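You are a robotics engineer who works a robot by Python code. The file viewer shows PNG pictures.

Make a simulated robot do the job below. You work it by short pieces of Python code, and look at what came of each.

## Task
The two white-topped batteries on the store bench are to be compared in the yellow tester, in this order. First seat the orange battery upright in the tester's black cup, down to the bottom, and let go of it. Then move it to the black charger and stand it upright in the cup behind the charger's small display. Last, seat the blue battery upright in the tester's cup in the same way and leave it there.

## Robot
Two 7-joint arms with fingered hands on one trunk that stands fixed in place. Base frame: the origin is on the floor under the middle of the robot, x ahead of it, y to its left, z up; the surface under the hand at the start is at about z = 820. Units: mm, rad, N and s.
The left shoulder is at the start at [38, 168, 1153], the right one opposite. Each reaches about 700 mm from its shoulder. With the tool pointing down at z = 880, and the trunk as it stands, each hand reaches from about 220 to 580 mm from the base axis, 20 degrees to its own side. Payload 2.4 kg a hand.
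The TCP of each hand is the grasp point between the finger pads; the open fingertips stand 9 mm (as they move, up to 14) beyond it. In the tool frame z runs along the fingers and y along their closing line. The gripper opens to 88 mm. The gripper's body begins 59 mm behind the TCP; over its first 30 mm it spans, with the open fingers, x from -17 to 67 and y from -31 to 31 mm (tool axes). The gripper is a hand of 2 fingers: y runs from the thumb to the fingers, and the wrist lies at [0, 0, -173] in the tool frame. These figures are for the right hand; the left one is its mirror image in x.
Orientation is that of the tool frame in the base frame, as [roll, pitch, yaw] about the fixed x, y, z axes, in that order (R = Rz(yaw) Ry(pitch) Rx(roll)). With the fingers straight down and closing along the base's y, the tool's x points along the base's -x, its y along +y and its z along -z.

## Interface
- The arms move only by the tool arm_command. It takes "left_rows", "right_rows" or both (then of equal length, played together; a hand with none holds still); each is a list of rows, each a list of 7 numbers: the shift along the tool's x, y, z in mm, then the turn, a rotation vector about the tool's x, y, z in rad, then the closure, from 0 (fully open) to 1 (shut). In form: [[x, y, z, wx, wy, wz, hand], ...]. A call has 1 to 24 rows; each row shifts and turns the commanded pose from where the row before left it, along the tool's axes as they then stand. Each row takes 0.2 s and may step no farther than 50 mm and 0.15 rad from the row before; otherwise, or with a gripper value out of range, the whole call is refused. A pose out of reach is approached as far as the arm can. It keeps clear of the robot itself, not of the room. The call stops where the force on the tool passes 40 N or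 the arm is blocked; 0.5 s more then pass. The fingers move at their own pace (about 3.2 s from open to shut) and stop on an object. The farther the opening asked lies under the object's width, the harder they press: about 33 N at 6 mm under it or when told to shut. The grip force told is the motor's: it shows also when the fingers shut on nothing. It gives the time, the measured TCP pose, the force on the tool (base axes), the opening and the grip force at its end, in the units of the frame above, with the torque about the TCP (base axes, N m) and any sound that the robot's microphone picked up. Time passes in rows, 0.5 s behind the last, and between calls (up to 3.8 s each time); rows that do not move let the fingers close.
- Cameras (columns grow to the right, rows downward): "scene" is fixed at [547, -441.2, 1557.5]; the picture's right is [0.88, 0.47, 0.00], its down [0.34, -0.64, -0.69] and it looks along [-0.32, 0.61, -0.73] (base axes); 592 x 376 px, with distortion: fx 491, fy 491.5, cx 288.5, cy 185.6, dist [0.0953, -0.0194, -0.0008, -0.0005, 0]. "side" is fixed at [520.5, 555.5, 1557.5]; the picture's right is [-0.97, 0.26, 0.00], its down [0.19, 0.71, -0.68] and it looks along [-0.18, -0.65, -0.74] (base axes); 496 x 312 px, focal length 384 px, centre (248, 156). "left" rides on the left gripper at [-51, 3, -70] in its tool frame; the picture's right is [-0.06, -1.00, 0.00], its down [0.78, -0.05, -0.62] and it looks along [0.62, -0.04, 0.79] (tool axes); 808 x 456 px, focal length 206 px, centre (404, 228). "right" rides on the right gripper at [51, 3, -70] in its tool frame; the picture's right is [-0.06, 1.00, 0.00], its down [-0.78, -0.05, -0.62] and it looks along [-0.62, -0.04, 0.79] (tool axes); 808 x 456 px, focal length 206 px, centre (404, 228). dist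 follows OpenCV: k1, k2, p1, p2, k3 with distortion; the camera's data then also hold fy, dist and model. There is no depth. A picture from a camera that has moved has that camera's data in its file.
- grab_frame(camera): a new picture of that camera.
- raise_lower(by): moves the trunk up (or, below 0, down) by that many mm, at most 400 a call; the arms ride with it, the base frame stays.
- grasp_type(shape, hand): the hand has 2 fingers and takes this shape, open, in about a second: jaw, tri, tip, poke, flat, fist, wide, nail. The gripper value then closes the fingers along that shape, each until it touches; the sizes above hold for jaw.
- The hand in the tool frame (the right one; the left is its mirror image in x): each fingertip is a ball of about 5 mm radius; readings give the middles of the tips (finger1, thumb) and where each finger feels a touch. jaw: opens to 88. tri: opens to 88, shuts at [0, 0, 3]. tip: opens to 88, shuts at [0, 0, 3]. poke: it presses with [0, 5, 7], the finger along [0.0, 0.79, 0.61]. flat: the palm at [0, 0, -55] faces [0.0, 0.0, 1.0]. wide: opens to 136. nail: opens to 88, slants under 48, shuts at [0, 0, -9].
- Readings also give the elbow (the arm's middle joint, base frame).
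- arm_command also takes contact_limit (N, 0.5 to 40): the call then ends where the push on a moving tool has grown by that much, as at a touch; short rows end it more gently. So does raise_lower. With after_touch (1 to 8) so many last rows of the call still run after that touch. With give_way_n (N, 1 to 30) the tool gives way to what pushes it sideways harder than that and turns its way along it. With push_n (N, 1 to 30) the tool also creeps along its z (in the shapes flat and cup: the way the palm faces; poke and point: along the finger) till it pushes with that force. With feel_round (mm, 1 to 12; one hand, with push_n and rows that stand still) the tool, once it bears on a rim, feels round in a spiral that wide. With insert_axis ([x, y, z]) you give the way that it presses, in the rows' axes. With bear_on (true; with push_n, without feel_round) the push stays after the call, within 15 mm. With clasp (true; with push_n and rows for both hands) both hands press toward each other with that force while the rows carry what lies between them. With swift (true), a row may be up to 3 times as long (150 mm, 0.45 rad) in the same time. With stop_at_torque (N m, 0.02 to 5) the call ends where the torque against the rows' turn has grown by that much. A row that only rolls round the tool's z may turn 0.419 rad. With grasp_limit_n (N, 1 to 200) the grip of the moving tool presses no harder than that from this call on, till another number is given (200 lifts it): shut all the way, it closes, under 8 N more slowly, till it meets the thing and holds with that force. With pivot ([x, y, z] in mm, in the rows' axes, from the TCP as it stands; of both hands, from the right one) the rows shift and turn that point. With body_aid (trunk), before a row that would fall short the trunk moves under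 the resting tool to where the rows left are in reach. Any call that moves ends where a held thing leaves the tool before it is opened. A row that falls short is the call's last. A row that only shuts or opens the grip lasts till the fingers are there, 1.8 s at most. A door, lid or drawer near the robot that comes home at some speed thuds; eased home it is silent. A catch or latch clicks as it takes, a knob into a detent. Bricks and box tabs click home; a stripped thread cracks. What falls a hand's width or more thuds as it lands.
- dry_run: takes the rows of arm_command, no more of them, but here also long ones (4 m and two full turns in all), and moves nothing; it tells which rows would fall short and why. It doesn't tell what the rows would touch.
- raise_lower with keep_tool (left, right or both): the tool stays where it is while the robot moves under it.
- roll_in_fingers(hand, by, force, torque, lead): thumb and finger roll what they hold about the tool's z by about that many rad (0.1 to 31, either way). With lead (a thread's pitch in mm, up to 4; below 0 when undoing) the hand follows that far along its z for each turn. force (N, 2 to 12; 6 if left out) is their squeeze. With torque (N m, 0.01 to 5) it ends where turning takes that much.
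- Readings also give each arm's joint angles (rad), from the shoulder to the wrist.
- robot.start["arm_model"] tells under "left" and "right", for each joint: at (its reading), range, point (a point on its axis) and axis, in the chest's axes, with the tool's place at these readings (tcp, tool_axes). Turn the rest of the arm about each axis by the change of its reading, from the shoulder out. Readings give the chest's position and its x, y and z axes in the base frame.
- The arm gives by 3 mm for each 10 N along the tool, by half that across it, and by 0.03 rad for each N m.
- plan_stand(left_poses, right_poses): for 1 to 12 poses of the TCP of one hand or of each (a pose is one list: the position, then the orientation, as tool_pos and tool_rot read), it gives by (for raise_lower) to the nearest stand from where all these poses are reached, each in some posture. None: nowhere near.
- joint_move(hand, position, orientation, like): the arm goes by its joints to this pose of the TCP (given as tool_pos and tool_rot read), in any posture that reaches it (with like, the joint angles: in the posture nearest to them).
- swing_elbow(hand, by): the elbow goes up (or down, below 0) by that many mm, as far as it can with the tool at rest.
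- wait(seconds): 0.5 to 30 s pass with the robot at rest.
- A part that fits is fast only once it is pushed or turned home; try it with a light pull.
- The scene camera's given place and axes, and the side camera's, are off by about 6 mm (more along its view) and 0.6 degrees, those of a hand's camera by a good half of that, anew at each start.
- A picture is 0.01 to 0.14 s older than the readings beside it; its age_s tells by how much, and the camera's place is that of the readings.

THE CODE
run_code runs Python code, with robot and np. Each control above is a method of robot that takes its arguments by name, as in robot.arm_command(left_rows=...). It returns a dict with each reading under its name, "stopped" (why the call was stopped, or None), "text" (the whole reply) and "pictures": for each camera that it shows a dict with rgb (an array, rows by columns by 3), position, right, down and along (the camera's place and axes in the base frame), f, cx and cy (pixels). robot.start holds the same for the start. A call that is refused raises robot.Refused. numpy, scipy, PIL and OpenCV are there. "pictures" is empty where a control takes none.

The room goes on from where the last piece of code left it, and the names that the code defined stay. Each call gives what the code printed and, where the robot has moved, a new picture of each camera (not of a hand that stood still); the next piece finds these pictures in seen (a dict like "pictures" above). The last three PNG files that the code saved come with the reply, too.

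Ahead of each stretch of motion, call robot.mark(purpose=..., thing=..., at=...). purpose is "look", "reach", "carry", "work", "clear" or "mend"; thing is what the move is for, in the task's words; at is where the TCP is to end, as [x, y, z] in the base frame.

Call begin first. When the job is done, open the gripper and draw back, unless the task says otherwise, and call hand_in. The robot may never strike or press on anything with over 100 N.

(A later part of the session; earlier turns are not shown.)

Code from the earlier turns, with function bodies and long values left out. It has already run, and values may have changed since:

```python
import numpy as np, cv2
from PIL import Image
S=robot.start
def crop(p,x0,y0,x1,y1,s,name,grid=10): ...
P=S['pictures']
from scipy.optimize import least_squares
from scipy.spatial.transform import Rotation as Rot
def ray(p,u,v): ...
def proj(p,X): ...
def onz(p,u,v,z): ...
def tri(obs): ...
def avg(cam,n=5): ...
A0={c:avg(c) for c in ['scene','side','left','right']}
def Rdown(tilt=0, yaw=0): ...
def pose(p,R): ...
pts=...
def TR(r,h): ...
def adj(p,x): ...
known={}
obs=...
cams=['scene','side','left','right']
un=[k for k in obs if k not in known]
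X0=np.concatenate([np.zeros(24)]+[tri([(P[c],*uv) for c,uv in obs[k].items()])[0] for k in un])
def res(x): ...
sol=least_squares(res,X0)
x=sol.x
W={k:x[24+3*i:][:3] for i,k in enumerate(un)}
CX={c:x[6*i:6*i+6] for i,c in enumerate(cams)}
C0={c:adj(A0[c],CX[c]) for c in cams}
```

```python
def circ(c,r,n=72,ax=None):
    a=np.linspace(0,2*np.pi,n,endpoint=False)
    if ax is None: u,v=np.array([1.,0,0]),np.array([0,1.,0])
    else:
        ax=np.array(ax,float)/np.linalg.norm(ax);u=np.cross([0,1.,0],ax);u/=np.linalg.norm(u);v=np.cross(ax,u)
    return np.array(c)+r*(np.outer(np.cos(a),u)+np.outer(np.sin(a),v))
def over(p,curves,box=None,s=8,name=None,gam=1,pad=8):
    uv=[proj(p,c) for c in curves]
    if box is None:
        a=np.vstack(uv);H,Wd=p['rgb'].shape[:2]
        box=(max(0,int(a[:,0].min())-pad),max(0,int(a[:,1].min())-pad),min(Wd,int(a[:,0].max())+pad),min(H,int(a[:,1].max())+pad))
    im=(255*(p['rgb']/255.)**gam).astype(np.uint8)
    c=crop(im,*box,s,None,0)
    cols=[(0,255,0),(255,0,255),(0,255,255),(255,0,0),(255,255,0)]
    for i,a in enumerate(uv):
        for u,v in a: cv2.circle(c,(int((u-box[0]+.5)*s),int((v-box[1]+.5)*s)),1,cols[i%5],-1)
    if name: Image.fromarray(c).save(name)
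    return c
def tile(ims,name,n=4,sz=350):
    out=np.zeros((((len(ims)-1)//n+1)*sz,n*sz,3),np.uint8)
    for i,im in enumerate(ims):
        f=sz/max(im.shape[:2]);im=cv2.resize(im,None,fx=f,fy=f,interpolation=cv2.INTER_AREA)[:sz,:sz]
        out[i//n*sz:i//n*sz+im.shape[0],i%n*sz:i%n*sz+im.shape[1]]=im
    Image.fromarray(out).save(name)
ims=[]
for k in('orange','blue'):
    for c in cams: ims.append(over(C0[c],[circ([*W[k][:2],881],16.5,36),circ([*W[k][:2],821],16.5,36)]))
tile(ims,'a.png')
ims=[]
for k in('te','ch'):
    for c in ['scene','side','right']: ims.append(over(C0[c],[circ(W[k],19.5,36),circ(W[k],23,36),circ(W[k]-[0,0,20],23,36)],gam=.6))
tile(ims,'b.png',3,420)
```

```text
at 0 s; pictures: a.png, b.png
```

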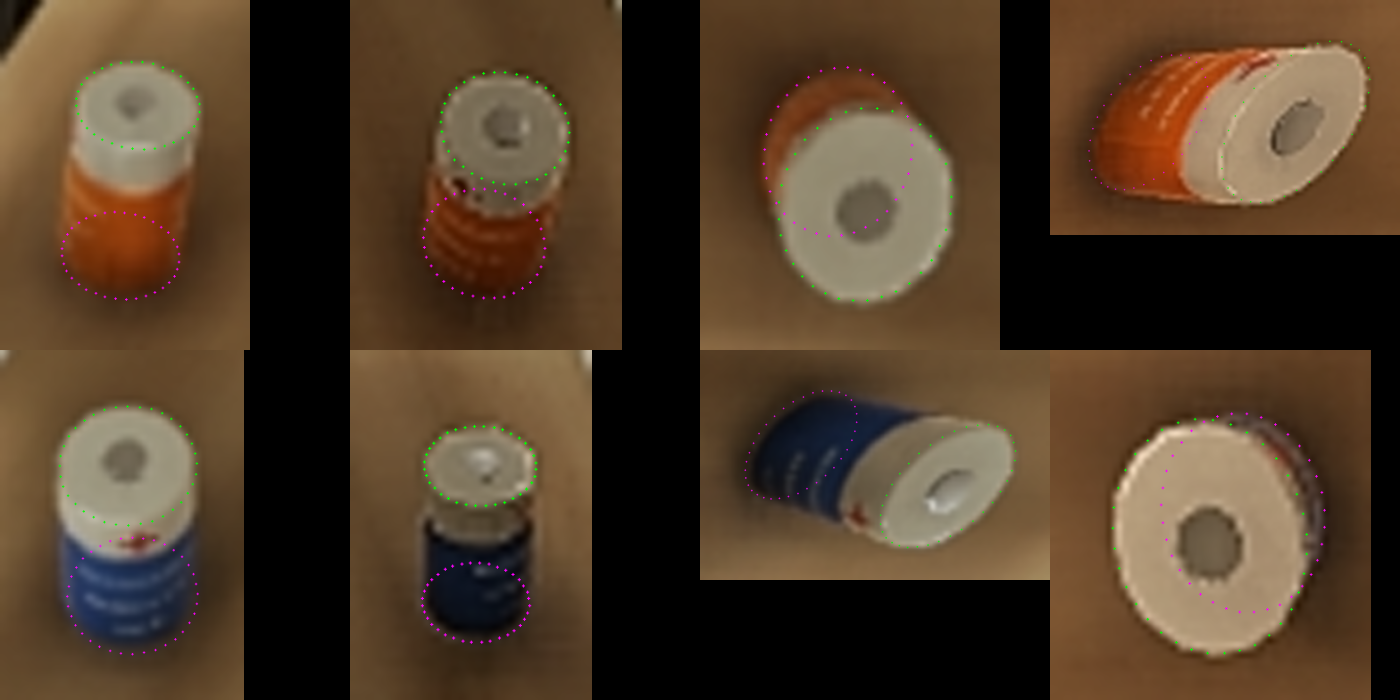

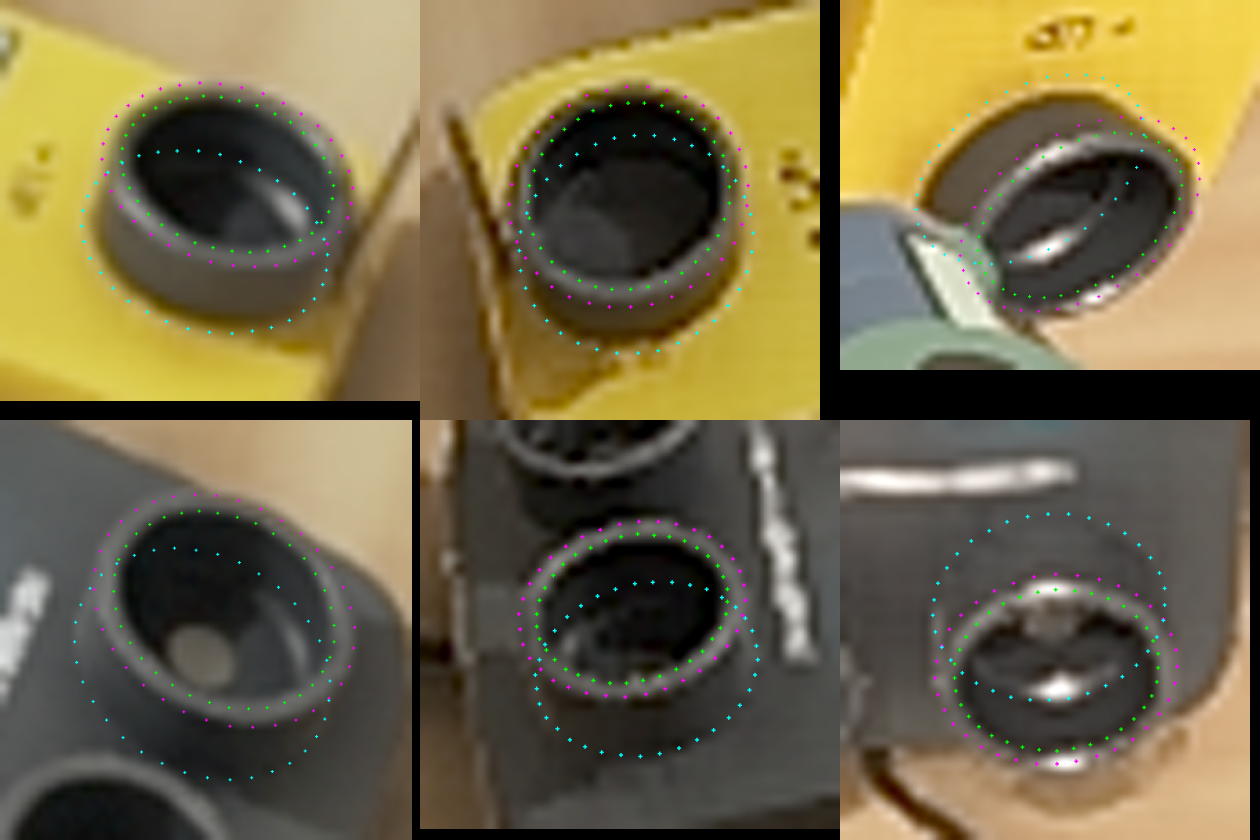

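```python
from scipy.spatial.transform import Slerp
CMD={h:TR(S,h) for h in('left','right')}; GR={'left':0.,'right':0.}
def torows(h,poses,grips,start=None):
    p,R=start or CMD[h];rows=[]
    for (q,Q),g in zip(poses,grips):
        rows.append([float(a) for a in (*R.inv().apply(np.array(q)-p),*(R.inv()*Q).as_rotvec(),g)]);p,R=np.array(q,float),Q
    return rows
def ease(n): 
    t=np.arange(1,n+1)/n; return t*t*(3-2*t)
def bez(cps,s):
    c=[np.array(a,float) for a in cps]
    while len(c)>1: c=[a*(1-s)+b*s for a,b in zip(c,c[1:])]
    return c[0]
def path(h,cps,R1,n,g1=None,gwin=(0,1),rwin=(0,1)):
    p0,R0=CMD[h]; R1=R0 if R1 is None else R1; g0=GR[h]; g1=g0 if g1 is None else g1
    D=np.array([bez([p0]+list(cps),s) for s in np.linspace(0,1,400)])
    L=np.r_[0,np.cumsum(np.linalg.norm(np.diff(D,axis=0),axis=1)+1e-9)];L/=L[-1]
    sl=Slerp([0,1],Rot.concatenate([R0,R1]));w=lambda s,a:float(np.clip((s-a[0])/(a[1]-a[0]),0,1))
    return [(np.array([np.interp(s,L,D[:,i]) for i in range(3)]),sl(w(s,rwin))) for s in ease(n)],[g0+(g1-g0)*w(s,gwin) for s in np.arange(1,n+1)/n]
def brief(r,hs=('left',)):
    print('t',r['t'],'stopped',r['stopped'])
    for h in hs:
        p,R=TR(r,h); print(h,p,'cmd',CMD[h][0].round(1),'rot err deg',np.degrees((R*CMD[h][1].inv()).as_rotvec()).round(2),'F',r[h+'_force'],'T',r[h+'_torque'],'w',r[h+'_grip_width'],'gf',r[h+'_grip_force'],r[h+'_fingertips'],r[h+'_joint angles'],'elbow',r[h+'_elbow'])
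    print('chest',r['chest position'],[l for l in r['text'].split('\n') if any(w in l for w in('sound','touch','short','stop'))])
def go(left=None,right=None,**kw):
    global last
    a={}
    for h,pl in(('left',left),('right',right)):
        if pl: a[h+'_rows']=torows(h,*pl)
    r=robot.arm_command(**a,**kw); last=r
    for h,pl in(('left',left),('right',right)):
        if pl: CMD[h]=pl[0][-1] if not r['stopped'] else TR(r,h); GR[h]=pl[1][-1]
    brief(r,[k[:-5] for k in a]); return r
RD=lambda t,y:Rdown(np.radians(t),np.radians(y))
print('teal base',onz(C0['side'],202,56,820).round(),'white',onz(C0['side'],130,24,820).round())
way=[((300,189,925),RD(30,-5)),((324,189,862),RD(30,-5)),((324,189,920),RD(30,-5)),((505,200,925),RD(30,-5)),((505,200,887),RD(30,-5)),((505,200,935),RD(30,-5)),((561,-21,935),RD(30,-20)),((561,-21,892),RD(30,-20)),((530,-10,950),RD(30,-20)),((310,-70,930),RD(30,-30)),((328,-81,862),RD(30,-30)),((328,-81,930),RD(30,-30)),((505,200,925),RD(30,-5))]
wr=[((290,-280,1113),CMD['right'][1])]*len(way)
print(robot.dry_run(left_rows=torows('left',way,[0]*len(way)),right_rows=torows('right',wr,[0]*len(way)))['text'])
```

```text
teal base [ 378. -588.  820.] white [ 604. -871.  820.]
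left hand would fall short: row 1, 2 (row 1: joint 4 at its end (1 is at the shoulder); short by 67.0 mm and 0.175 rad; another posture of the arm reaches the last pose; with body_aid the robot looks for a place from which the rows are in reach)
left fingertips at the last pose, as now bent (base frame): [[510.0, 248.0, 923.0], [501.0, 149.0, 923.0]]
right fingertips at the last pose, as now bent (base frame): [[288.0, -232.0, 1110.0], [288.0, -330.0, 1111.0]]
at 0 s; pictures: scene, side
```

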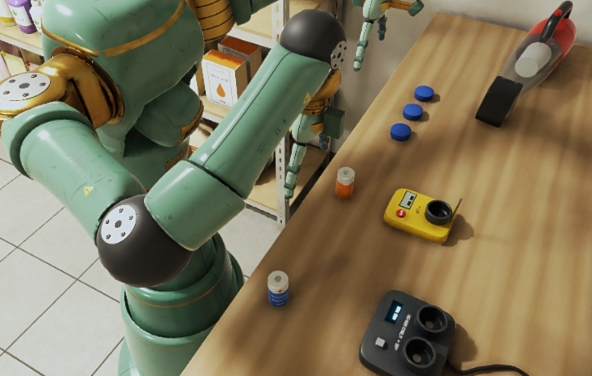

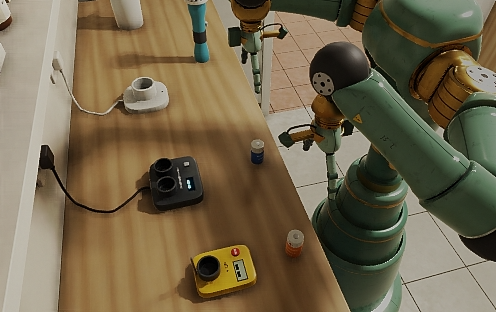

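```python
M=S['arm_model']['left']
def wd(q4):
    w=np.array(M['point'][5]);e=np.array(M['point'][3])
    return np.linalg.norm(e+Rot.from_rotvec(np.array(M['axis'][3])*(q4-M['at'][3])).apply(w-e)-M['point'][1])
print([(q,round(wd(q))) for q in(0.035,.3,.6,.9,2,2.4,2.51)])
sh=np.array([38,167.3,1153])
for t,y in[(25,-25),(27,-25),(28,-30),(25,-20)]:
    R=RD(t,y)
    pp=[(318,192,915),(324,189,862),(335,189,915),(505,200,920),(505,200,887),(505,200,935),(561,-21,930),(561,-21,892),(530,-10,950),(315,-74,920),(328,-81,862),(335,-75,920),(505,200,920)]
    way=[(p,R) for p in pp]
    print(t,y,[int(np.linalg.norm(p+R.apply([0,0,-173])-sh)) for p in pp])
    wr=[((290,-280,1113),CMD['right'][1])]*len(way)
    print(robot.dry_run(left_rows=torows('left',way,[0]*len(way)),right_rows=torows('right',wr,[0]*len(way)))['text'].split('\n')[0])
```

```text
[(0.035, 521), (0.3, 522), (0.6, 513), (0.9, 492), (2, 328), (2.4, 240), (2.51, 215)]
25 -25 [235, 262, 250, 412, 420, 410, 487, 494, 452, 307, 339, 322, 412]
every row is in reach
27 -25 [232, 260, 247, 408, 416, 406, 482, 489, 447, 303, 335, 317, 408]
every row is in reach
28 -30 [235, 263, 250, 411, 418, 408, 481, 488, 446, 299, 332, 313, 411]
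every row is in reach
25 -20 [231, 259, 246, 409, 417, 407, 487, 493, 452, 309, 341, 324, 409]
every row is in reach
at 0 s; pictures: scene, side
```

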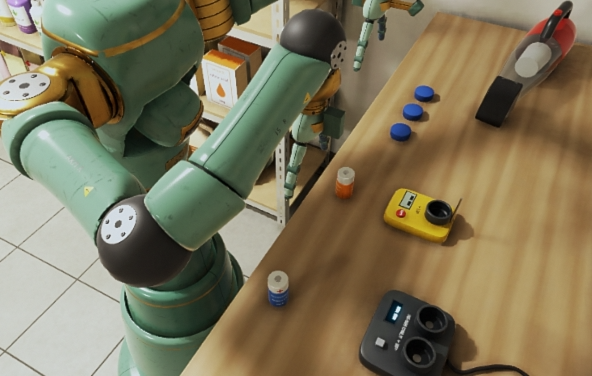

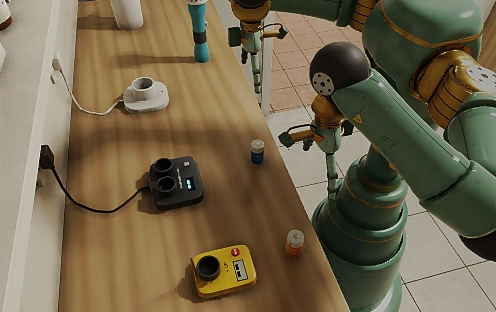

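```python
RG=RD(25,-25); ZT=RG.apply([0,0,1]); FW=np.array([ZT[0],ZT[1],0]);FW/=np.linalg.norm(FW); YT=RG.apply([0,1,0])
pre=np.array([*W['orange'][:2],908.])
L=path('left',[(330,195,1000),pre],RG,12,0.28); Rr=path('right',[(305,-255,1105)],None,12)
d=robot.dry_run(left_rows=torows('left',*L),right_rows=torows('right',*Rr))['text'];print(d)
if d.startswith('every'):
    robot.mark(purpose='reach',thing='orange battery',at=[324,189,862])
    r=go(L,Rr)
```

```text
every row is in reach
left fingertips at the last pose, as now bent (base frame): [[344.0, 232.0, 906.0], [302.0, 143.0, 906.0]]
right fingertips at the last pose, as now bent (base frame): [[303.0, -207.0, 1102.0], [303.0, -305.0, 1103.0]]
t 3.5 stopped None
left [320.8 187.6 908.1] cmd [322.4 189.2 908. ] rot err deg [-0.16 -0.03 -0.14] F [-0.2, -1.2, 0.9] T [-0.01, 0.0, 0.01] w 64.0 gf 0.0 [[-0.2, 36.9, 4.1], [-0.1, -36.7, 2.9]] [1.225, 1.346, -1.538, 2.414, 0.925, -1.058, 2.334] elbow [117.2, 425.3, 1119.8]
right [ 302.7 -255.9 1106.3] cmd [ 305. -255. 1105.] rot err deg [-0.    0.06 -0.  ] F [0.2, -0.5, -0.2] T [-0.01, 0.04, 0.01] w 87.8 gf 0.0 [[0.5, 48.5, 3.3], [0.1, -50.0, 2.1]] [1.923, 1.285, -1.377, 2.112, 1.89, -1.922, -0.681] elbow [134.5, -421.4, 1188.2]
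chest [20.4, -0.4, 1153.7] []
at 4 s; pictures: scene, right, left, side
```

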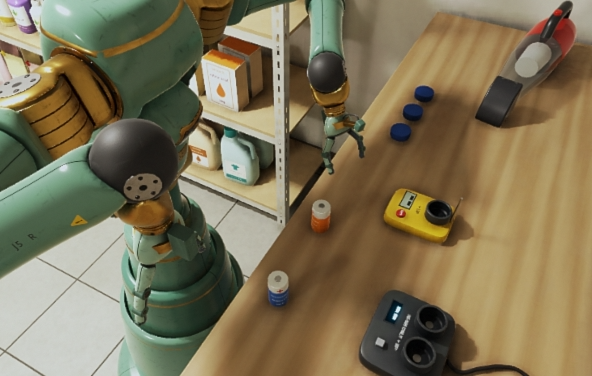

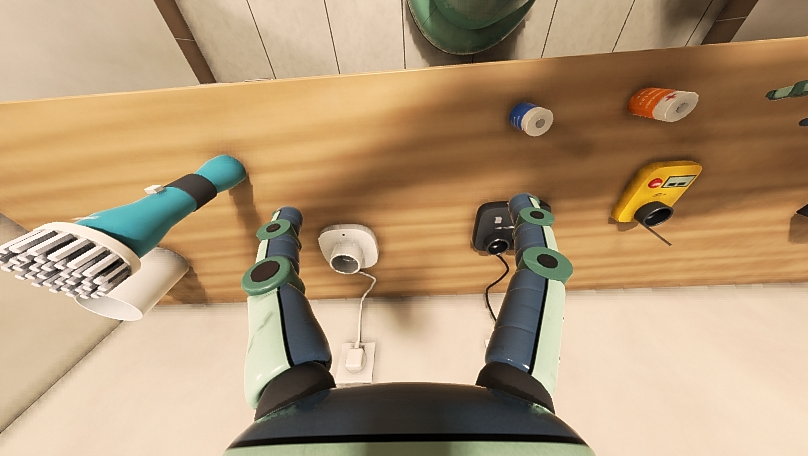

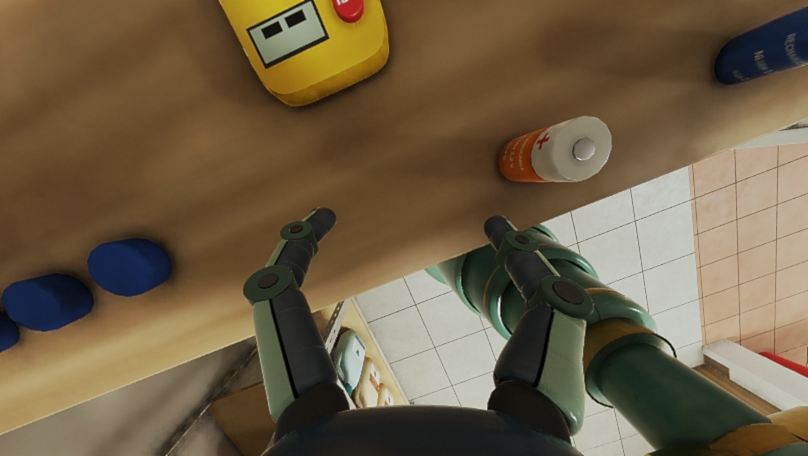

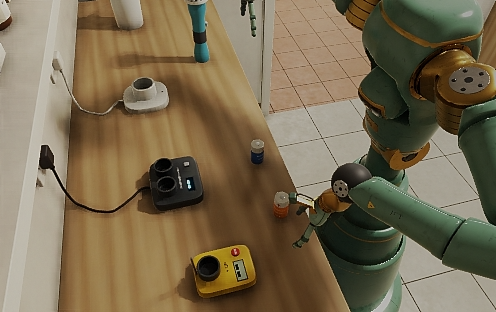

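```python
print(last['text'])
A1={c:avg(c) for c in cams}
# hand camera corrections expressed in the tool frame
HX={h:np.r_[TR(S,h)[1].inv().apply(CX[h][:3]),TR(S,h)[1].inv().apply(CX[h][3:])] for h in('left','right')}
def cal(c,p):
    if c in HX:
        R=CMD[c][1]; return adj(p,np.r_[R.apply(HX[c][:3]),R.apply(HX[c][3:])])
    return adj(p,CX[c])
C1={c:cal(c,A1[c]) for c in cams}; r1=last
crop(A1['scene'],295,140,385,245,9,'a.png');crop(A1['side'],260,180,340,255,12,'b.png')
tile([crop(A1['left'],480,100,630,200,5,None),crop(A1['right'],620,75,710,135,8,None)],'c.png',2,750)
```

```text
t: 3.5
left_tool_pos: [320.8, 187.6, 908.1]
left_tool_rot: [-3.139, 0.438, 2.704]
left_force: [-0.2, -1.2, 0.9]
left_torque: [-0.01, 0.0, 0.01]
left_grip_width: 64.0
left_grip_force: 0.0
left_shape: jaw
left_fingertips: [[-0.2, 36.9, 4.1], [-0.1, -36.7, 2.9]]
left_joint angles: [1.225, 1.346, -1.538, 2.414, 0.925, -1.058, 2.334]
left_elbow: [117.2, 425.3, 1119.8]
right_tool_pos: [302.7, -255.9, 1106.3]
right_tool_rot: [-3.139, -0.002, -3.141]
right_force: [0.2, -0.5, -0.2]
right_torque: [-0.01, 0.04, 0.01]
right_grip_width: 87.8
right_grip_force: 0.0
right_shape: jaw
right_fingertips: [[0.5, 48.5, 3.3], [0.1, -50.0, 2.1]]
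right_joint angles: [1.923, 1.285, -1.377, 2.112, 1.89, -1.922, -0.681]
right_elbow: [134.5, -421.4, 1188.2]
left joints allow a turn about the tool's z of: [5.411, -0.698]
right joints allow a turn about the tool's z of: [3.665, -2.269]
trunk travel left (down, up): [-383.0, 467.0]
chest position: [20.4, -0.4, 1153.7]
chest axes: [[0.9973, 0.0, -0.0732], [0.0, 1.0, 0.0001], [0.0732, -0.0001, 0.9973]]
at 4 s; pictures: a.png, b.png, c.png
```

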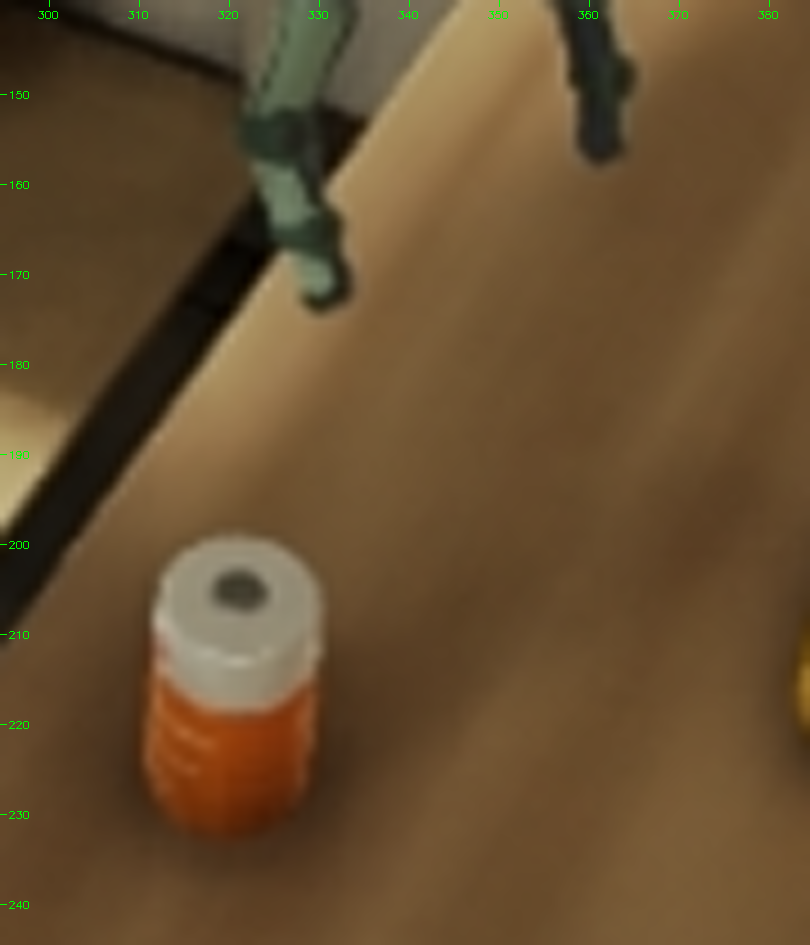

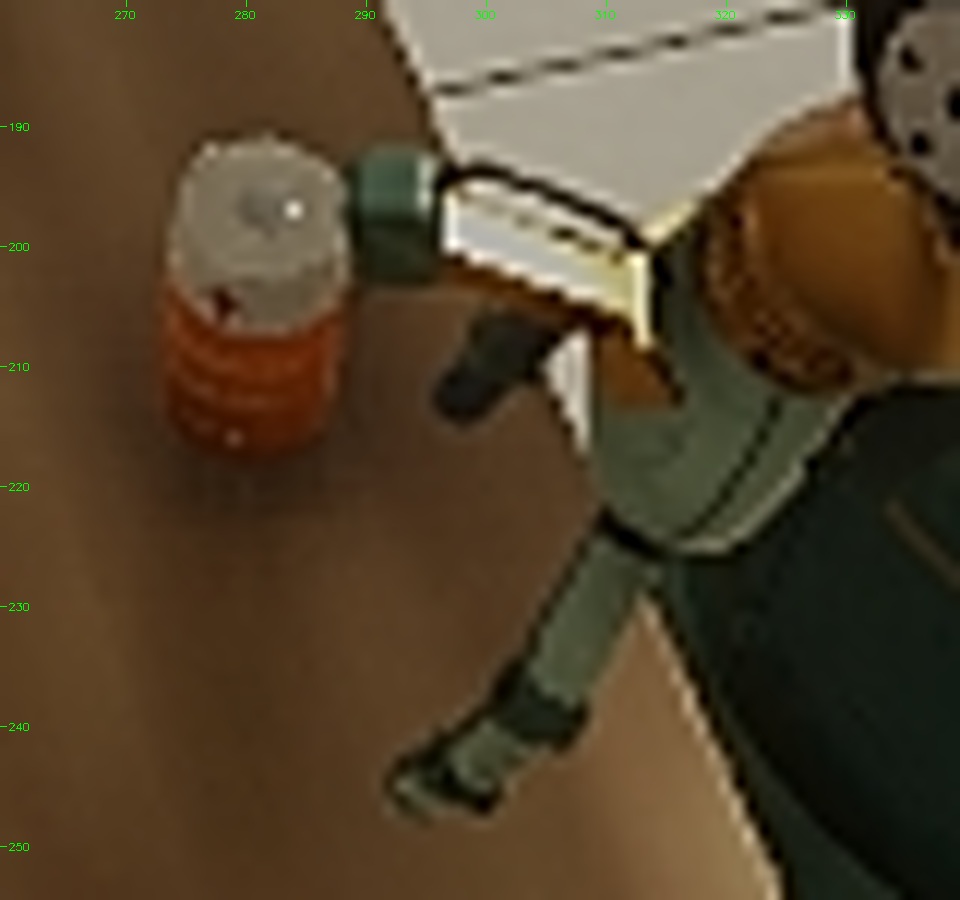

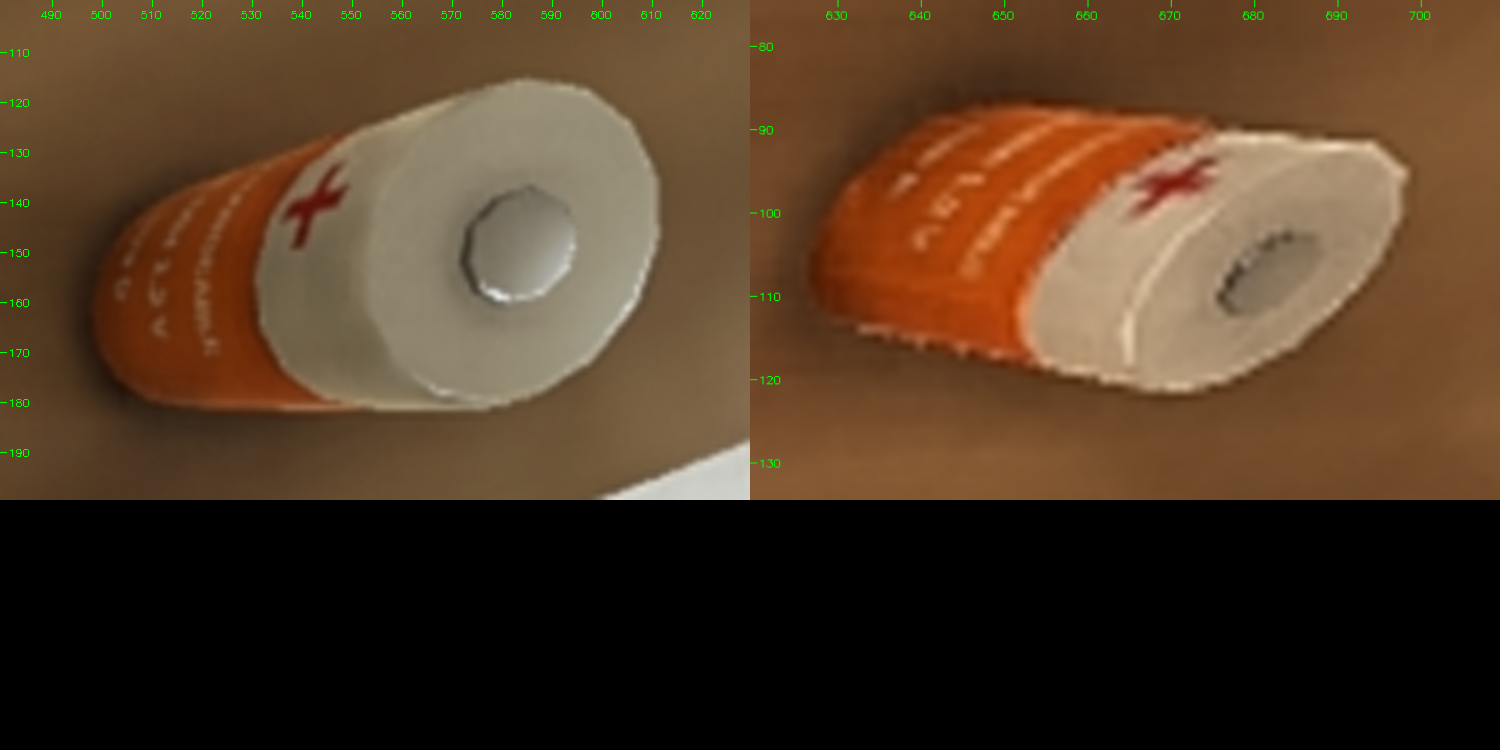

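```python
crop(A1['left'],230,0,390,110,7,'a.png')
tile([crop(A1['left'],290,195,350,255,10,None,5),crop(A1['left'],470,200,530,260,10,None,5),crop(A0['left'],260,195,320,255,10,None,5),crop(A0['left'],500,200,560,260,10,None,5)],'b.png',2,600)
crop(A1['right'],600,150,720,255,9,'c.png')
print(tri([(C1['scene'],321.2,205),(C1['side'],281.8,196.5),(C1['left'],584,148),(C1['right'],682,107)]))
print(A1['left']['position'],TR(r1,'left')[0]+TR(r1,'left')[1].apply([-51,3,-70]))
```

```text
(array([317.8,  90.4, 882.8]), [[-0.4, -0.2], [0.4, -0.1], [-1.5, -4.3], [0.4, -0.6]])
[336.4 185.  994.4] [337.09350519 183.48963525 993.11544913]
at 4 s; pictures: a.png, b.png, c.png
```

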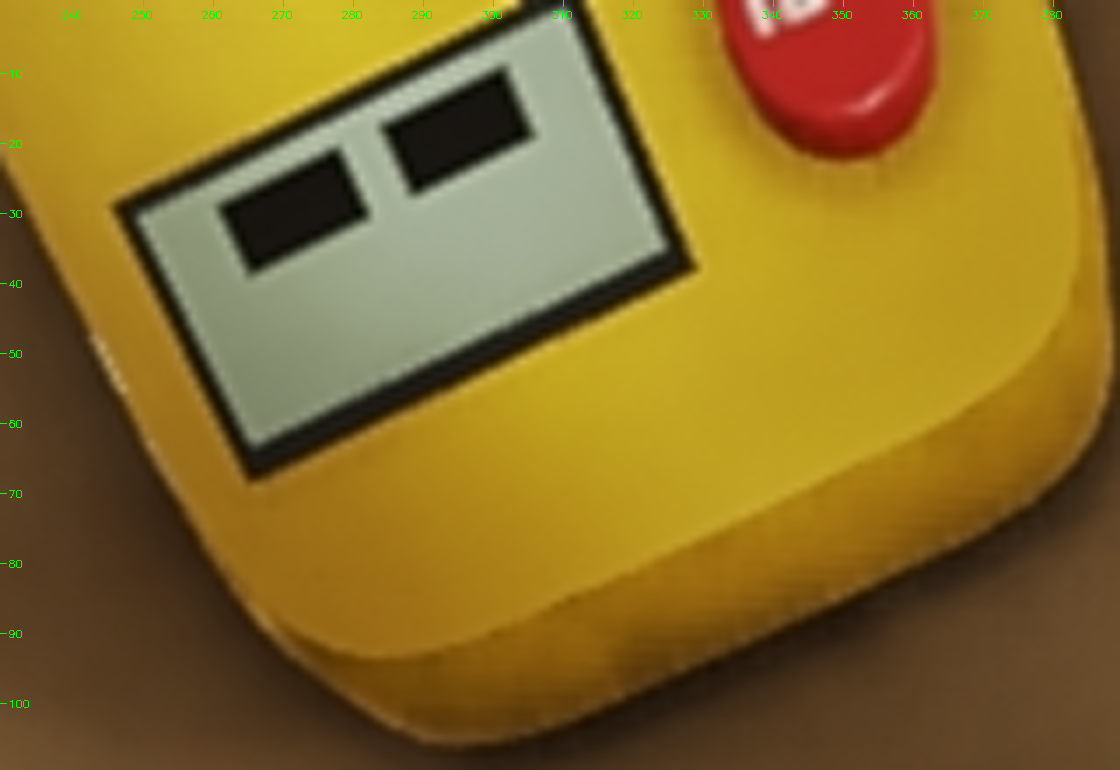

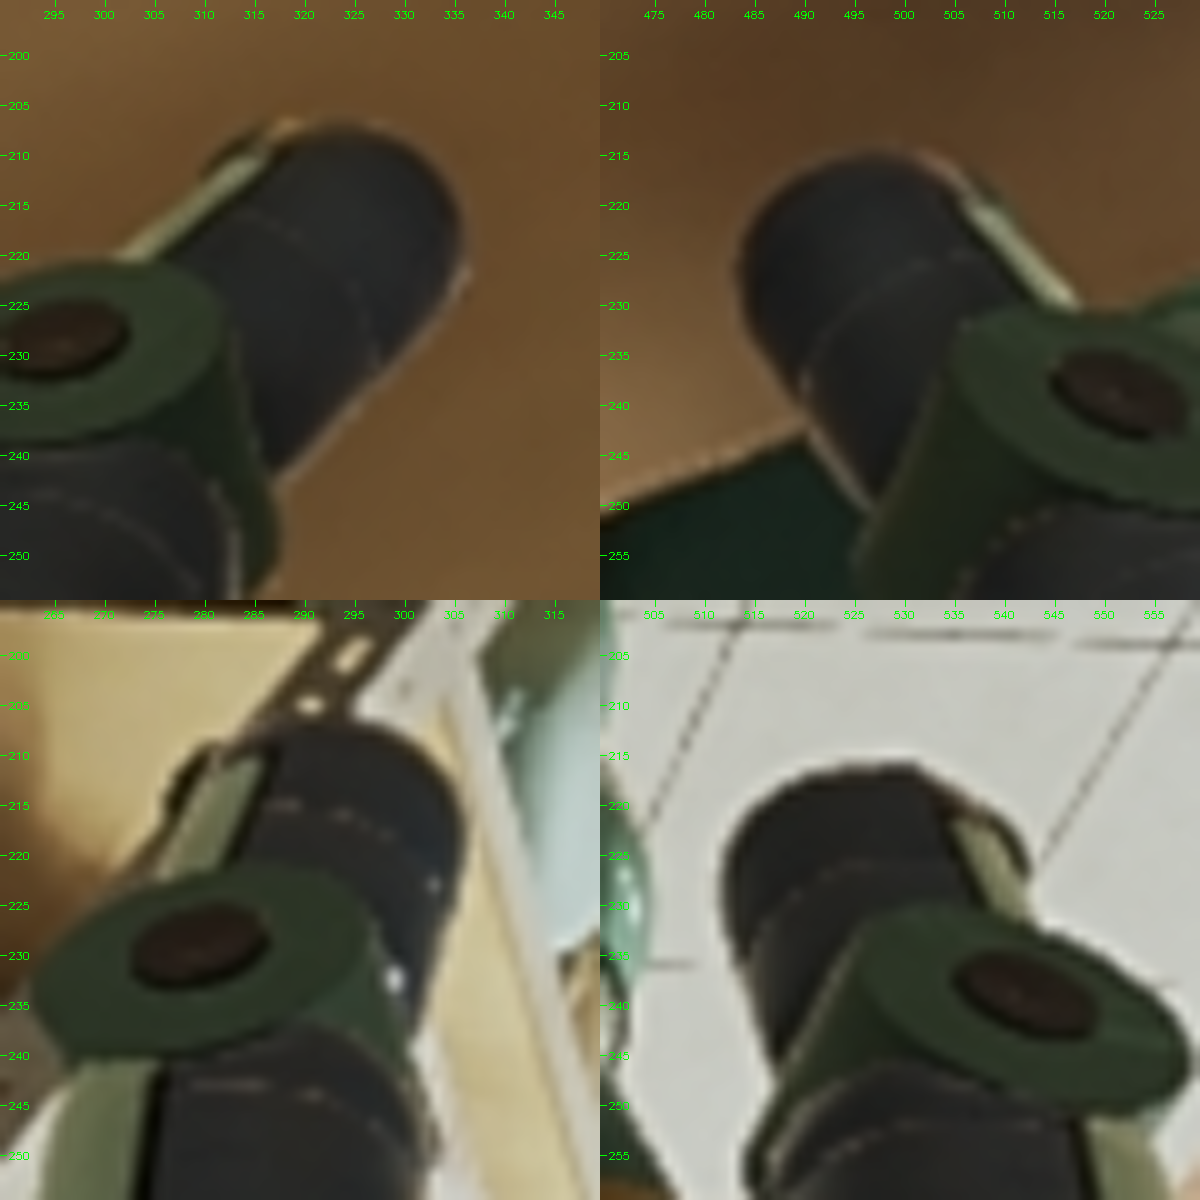

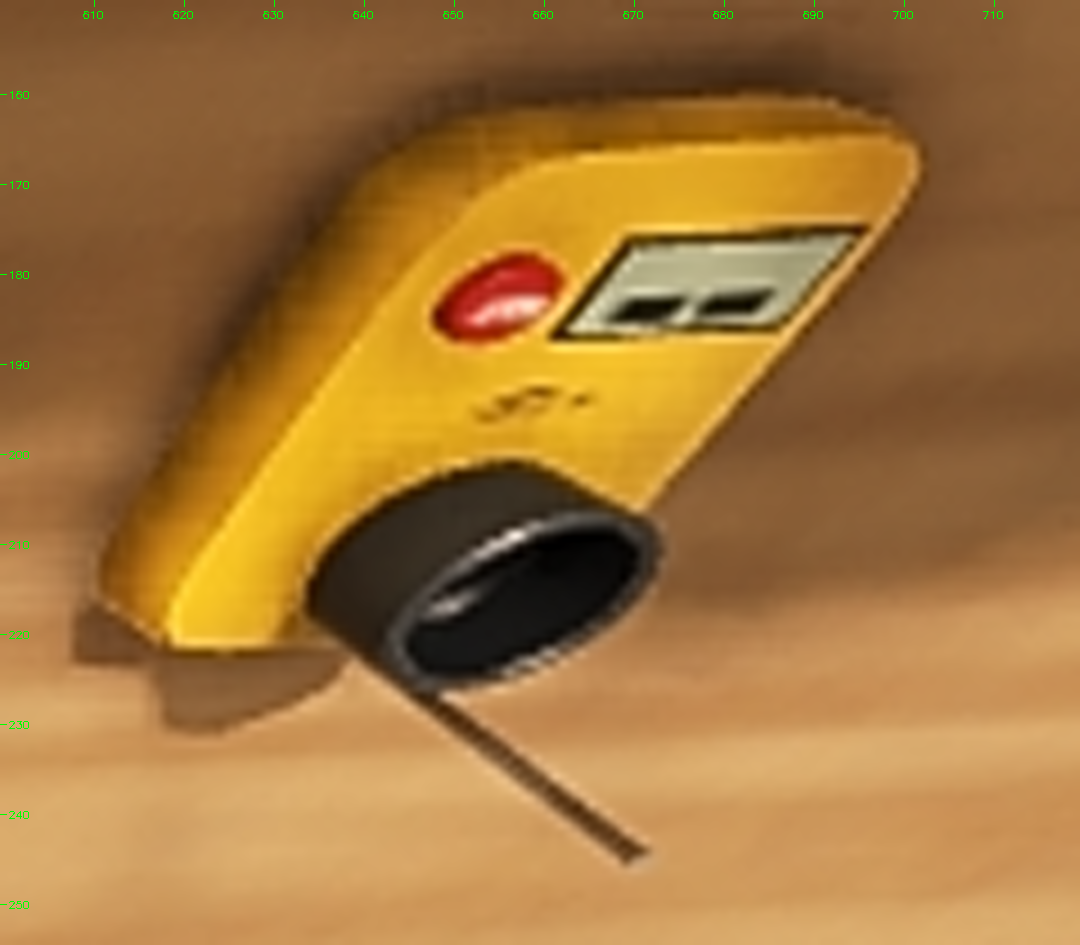

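```python
# frames: id -> (pictures, readings, commanded poses)
FR={0:(A0,S,{h:TR(S,h) for h in HX}),1:(A1,r1,dict(CMD))}
OB=[]  # (frame, cam, name, u, v, sigma)
for k,o in obs.items():
    for c,uv in o.items(): OB.append((0,c,k,*uv,1.0 if k in known else .5))
OB+=[(0,'left','leftF',291.5,219,1.5),(0,'left','leftT',526.8,228.7,1.5),(1,'left','leftF',322.3,219.5,1.5),(1,'left','leftT',497.3,222.5,1.5),
(1,'scene','or2',321.2,205,.5),(1,'side','or2',281.8,196.5,.5),(1,'left','or2',584,148,.7),(1,'right','or2',682.3,107.2,.7),
(1,'left','lcd1',265.3,67.2,1.2),(1,'left','lcd2',327.8,36.8,1.2),(1,'right','lcd1',696,174.7,.7),(1,'right','lcd2',669,175.8,.7),(1,'right','te',658,216,.7),(1,'right','rod',670.3,244.8,.7),(1,'right','red',656,183.6,.7),
(1,'scene','leftF',361.2,155.2,1),(1,'scene','leftT',330.8,171.3,1),(1,'side','leftF',294.5,245,1),(1,'side','leftT',298.3,212,1)]
W['or2']=np.array([317.8,90.4,882.8])
def bundle():
    global CX,HX,FX
    un=sorted({o[2] for o in OB if o[2] not in known}); fk=[(f,h) for f in FR for h in HX]
    def unpack(x):
        cx={c:x[6*i:6*i+6] for i,c in enumerate(cams)}; fx={k:x[24+6*i:30+6*i] for i,k in enumerate(fk)}
        w={k:x[24+6*len(fk)+3*i:][:3] for i,k in enumerate(un)}; return cx,fx,w
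    def res(x):
        cx,fx,w=unpack(x);r=[];C={}
        for f,c,k,u,v,s in OB:
            if (f,c) not in C: C[f,c]=camf(f,c,cx,fx)
            if k in known:
                h=k[:-1];p,R=TR(FR[f][1],h);X=p+fx[f,h][:3]*0+R.apply(FR[f][1][h+'_fingertips'][0 if k[-1]=='F' else 1])
                if c==h: # rigid with its own camera
                    X=FR[f][0][c]['position']+fx[f,h][:3]+(Rot.from_rotvec(fx[f,h][3:])*R).apply(np.array(FR[f][1][h+'_fingertips'][0 if k[-1]=='F' else 1])-[-51.3,3,-70.4])
            else: X=w[k]
            r+=list((proj(C[f,c],X)[0]-[u,v])/s)
        for i,c in enumerate(cams):
            s=1 if i<2 else .55; r+=list(cx[c][:3]/(5*s))+list(cx[c][3:]/(0.009*s))
        for k in fk: r+=list(fx[k][:3]/.8)+list(fx[k][3:]/.002)
        return np.array(r)
    sol=least_squares(res,np.concatenate([np.zeros(24+6*len(fk))]+[W[k] for k in un]),x_scale='jac')
    CX,FX,w=unpack(sol.x);W.update(w);print('cost',sol.cost,len(OB))
    for c in cams: print(c,CX[c][:3].round(1),np.degrees(CX[c][3:]).round(2))
    print({k:W[k].round(1).tolist() for k in un})
    e=res(sol.x)[:2*len(OB)].reshape(-1,2); print([(o[:3],a.round(1)) for o,a in zip(OB,e) if abs(a).max()>1.5])
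def camf(f,c,cx=None,fx=None):
    cx=cx or CX; fx=fx or FX; p=FR[f][0][c]
    if c in HX:
        R=TR(FR[f][1],c)[1]; return adj(p,np.r_[R.apply(cx[c][:3]),R.apply(cx[c][3:])]+fx.get((f,c),np.zeros(6)))
    return adj(p,cx[c])
bundle(); print({k:v[:3].round(1) for k,v in FX.items()})
tile([over(camf(1,c),[circ([*W['or2'][:2],881],16.4,36),circ([*W['or2'][:2],821.5],16.4,36)]) for c in cams],'a.png',2,500)
```

```text
cost 24.139891439373166 64
scene [ 2.  -2.7 -3.6] [-0.49 -0.03  0.75]
side [ 0.1 -1.  -0.8] [0.21 0.21 0.21]
left [-0.6  2.8  3.7] [ 0.19 -0.01  0.37]
right [-2.8  2.   0.6] [ 0.07 -0.2   0.12]
{'blue': [326.0, -79.7, 881.0], 'ch': [559.0, -20.4, 867.7], 'ch2': [558.9, -79.8, 867.7], 'disp': [504.4, -25.2, 847.4], 'lcd1': [433.2, 235.2, 843.0], 'lcd2': [433.4, 191.8, 842.7], 'or2': [318.3, 90.8, 881.3], 'orange': [322.6, 190.0, 880.4], 'red': [444.0, 173.7, 846.6], 'rod': [532.8, 200.1, 909.1], 'te': [502.9, 200.7, 863.1], 'wb': [503.8, -85.0, 852.0]}
[((1, 'left', 'leftT'), array([-1.3,  2.8]))]
{(0, 'left'): array([-0.2,  0.1,  0.2]), (0, 'right'): array([0.3, 0.2, 0. ]), (1, 'left'): array([ 0.4, -0.5,  0. ]), (1, 'right'): array([-0. , -0.1, -0.1])}
at 4 s; pictures: a.png
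```

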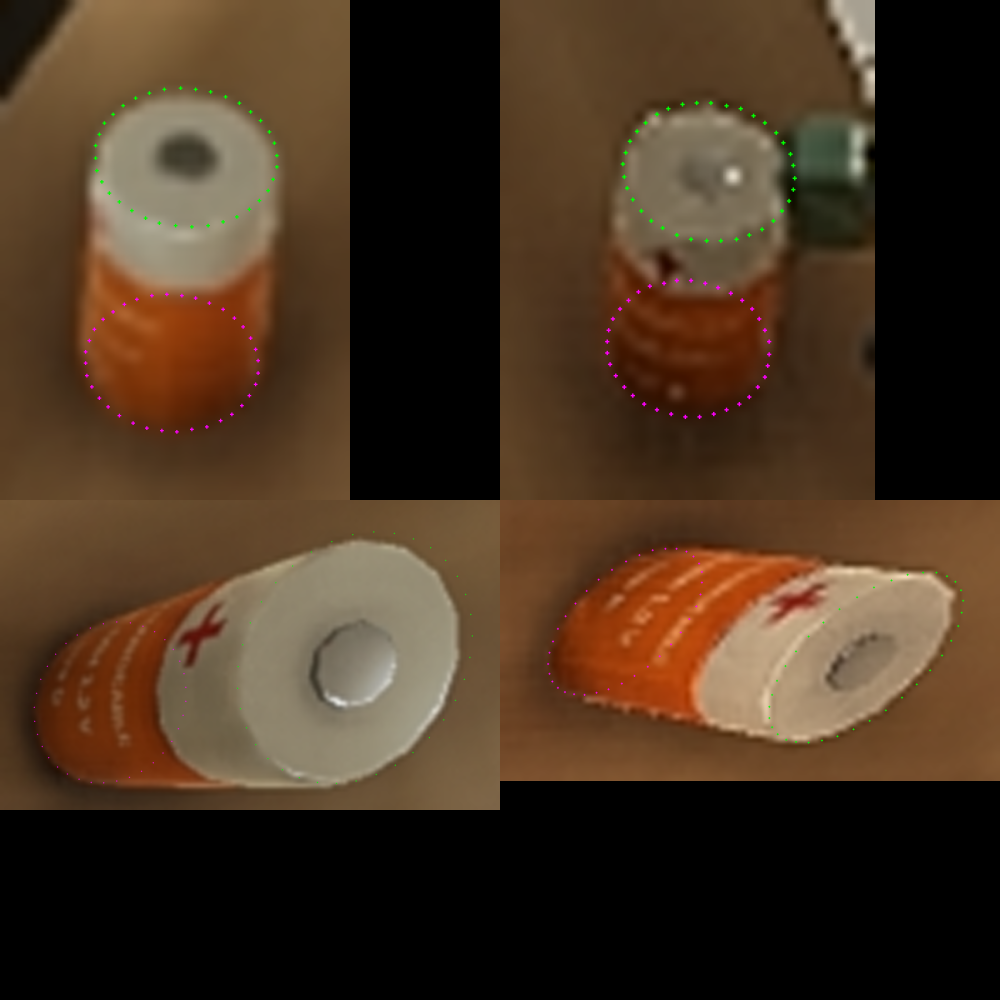

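```python
OFF=np.array([1.5,0.5,-0.3])
g=np.array([*W['or2'][:2],863.])-4*ZT
robot.mark(purpose='reach',thing='orange battery',at=g.round().tolist())
e=g+OFF+[0,0,24]
L=path('left',[(e[0],e[1]+15,908),(e[0],e[1],908),e],None,7)
print([p[0].round() for p in L[0]])
r=go(L)
def snap():
    f=max(FR)+1; FR[f]=({c:avg(c,4) for c in cams},last,dict(CMD)); return f
f=snap();print(f)
def tipc(f,h='left'):
    r=FR[f][1];R=TR(r,h)[1]
    return [FR[f][0][h]['position']+R.apply(np.array(t)-[-51.3,3,-70.4]) for t in r[h+'_fingertips']]
print(np.mean(tipc(f),0))
over(camf(f,'left'),[circ([*W['or2'][:2],879.8],16.2),circ(W['or2'],5.5,24),np.array(tipc(f))],(300,150,520,290),5,'a.png')
```

```text
[array([322., 183., 908.]), array([321., 168., 908.]), array([320., 147., 908.]), array([319., 125., 907.]), array([319., 104., 905.]), array([318.,  93., 896.]), array([318.,  92., 890.])]
t 5.2 stopped None
left [317.   89.7 890.1] cmd [318.2  92.  890.3] rot err deg [-0.16 -0.03 -0.14] F [-0.1, -0.6, -0.8] T [0.02, -0.02, 0.01] w 64.0 gf 0.1 [[-0.2, 36.9, 4.1], [-0.1, -36.7, 2.9]] [1.196, 0.93, -1.585, 2.407, 0.723, -1.311, 2.684] elbow [202.3, 369.0, 1071.6]
chest [20.9, -0.8, 1153.2] []
2
[318.21988451  90.54835953 887.98886183]
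at 5 s; pictures: scene, left, side, a.png
```

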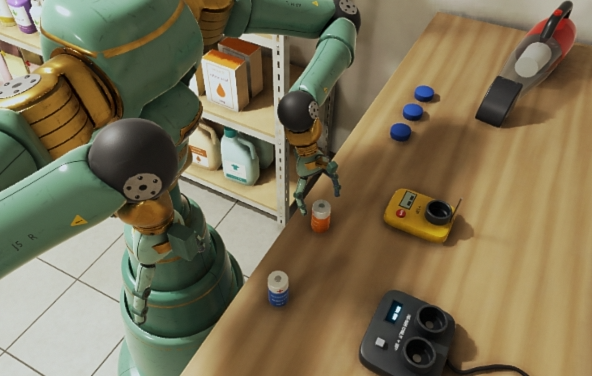

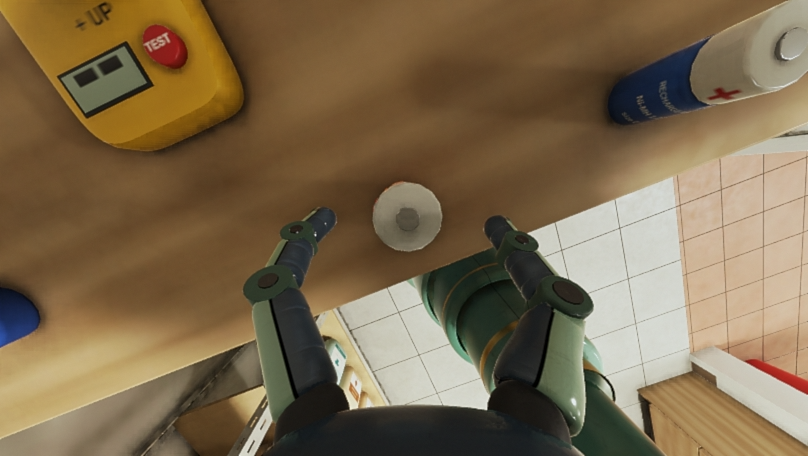

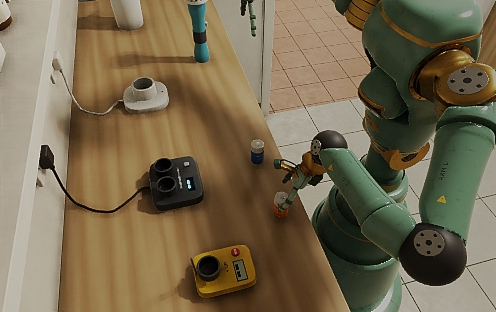

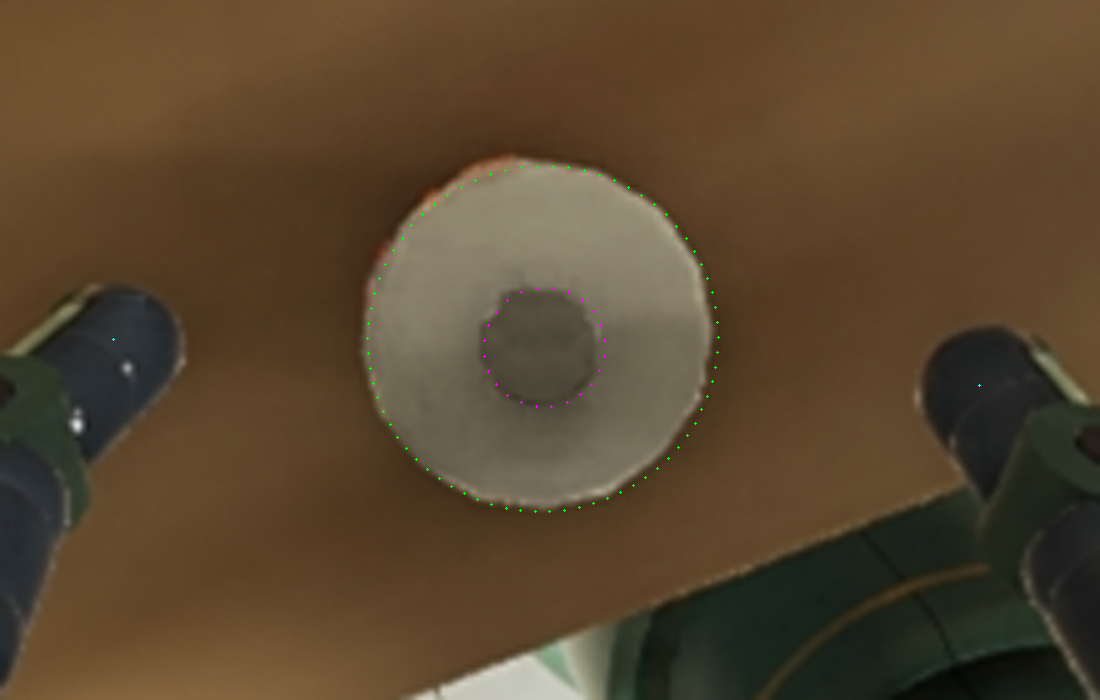

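```python
e=CMD['left'][0]+[0.4,0.4,-24]
L=path('left',[e],None,4,0.42)
L=(L[0]+[L[0][-1]]*2,L[1]+[1,1])
r=go(L,grasp_limit_n=15); print(r['text'])
f=snap()
tile([crop(FR[f][0]['left'],320,160,500,310,5,None),crop(FR[f][0]['scene'],285,170,355,240,10,None),crop(FR[f][0]['side'],255,170,325,230,10,None),crop(FR[f][0]['right'],615,50,775,150,6,None)],'a.png',2,650)
```

```text
t 8.1 stopped None
left [318.1  90.7 867.6] cmd [318.6  92.4 866.3] rot err deg [-0.16 -0.03 -0.14] F [0.0, 0.4, 0.2] T [0.04, 0.03, 0.04] w 27.5 gf 14.8 [[0.3, 18.5, 3.1], [0.0, -17.7, 2.9]] [1.134, 0.925, -1.611, 2.356, 0.648, -1.262, 2.676] elbow [199.4, 370.1, 1062.7]
chest [20.9, -0.8, 1153.2] ['left_touch: [[-1.1, 17.2, 2.3], [-0.4, -16.2, 2.7]]']
t: 8.1
left_tool_pos: [318.1, 90.7, 867.6]
left_tool_rot: [-3.139, 0.438, 2.704]
left_force: [0.0, 0.4, 0.2]
left_mean force: [0.14, -0.02, -0.01]
left_torque: [0.04, 0.03, 0.04]
left_grip_width: 27.5
left_grip_force: 14.8
left_shape: jaw
left_fingertips: [[0.3, 18.5, 3.1], [0.0, -17.7, 2.9]]
left_touch: [[-1.1, 17.2, 2.3], [-0.4, -16.2, 2.7]]
left_joint angles: [1.134, 0.925, -1.611, 2.356, 0.648, -1.262, 2.676]
left_elbow: [199.4, 370.1, 1062.7]
right_tool_pos: [303.0, -256.0, 1106.7]
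right_tool_rot: [-3.139, -0.002, -3.141]
right_force: [-0.1, -0.5, 0.6]
right_mean force: [-0.08, -0.03, 0.12]
right_torque: [0.01, 0.02, -0.02]
right_grip_width: 87.8
right_grip_force: 0.1
right_shape: jaw
right_fingertips: [[0.5, 48.5, 3.3], [0.1, -50.0, 2.1]]
right_joint angles: [1.925, 1.285, -1.375, 2.112, 1.894, -1.923, -0.679]
right_elbow: [136.2, -423.1, 1184.3]
left joints allow a turn about the tool's z of: [6.283, -1.745]
trunk travel left (down, up): [-383.0, 467.0]
chest position: [20.9, -0.8, 1153.2]
chest axes: [[0.9973, 0.0, -0.0739], [0.0, 1.0, 0.0004], [0.0739, -0.0004, 0.9973]]
at 8 s; pictures: scene, left, side, a.png
```

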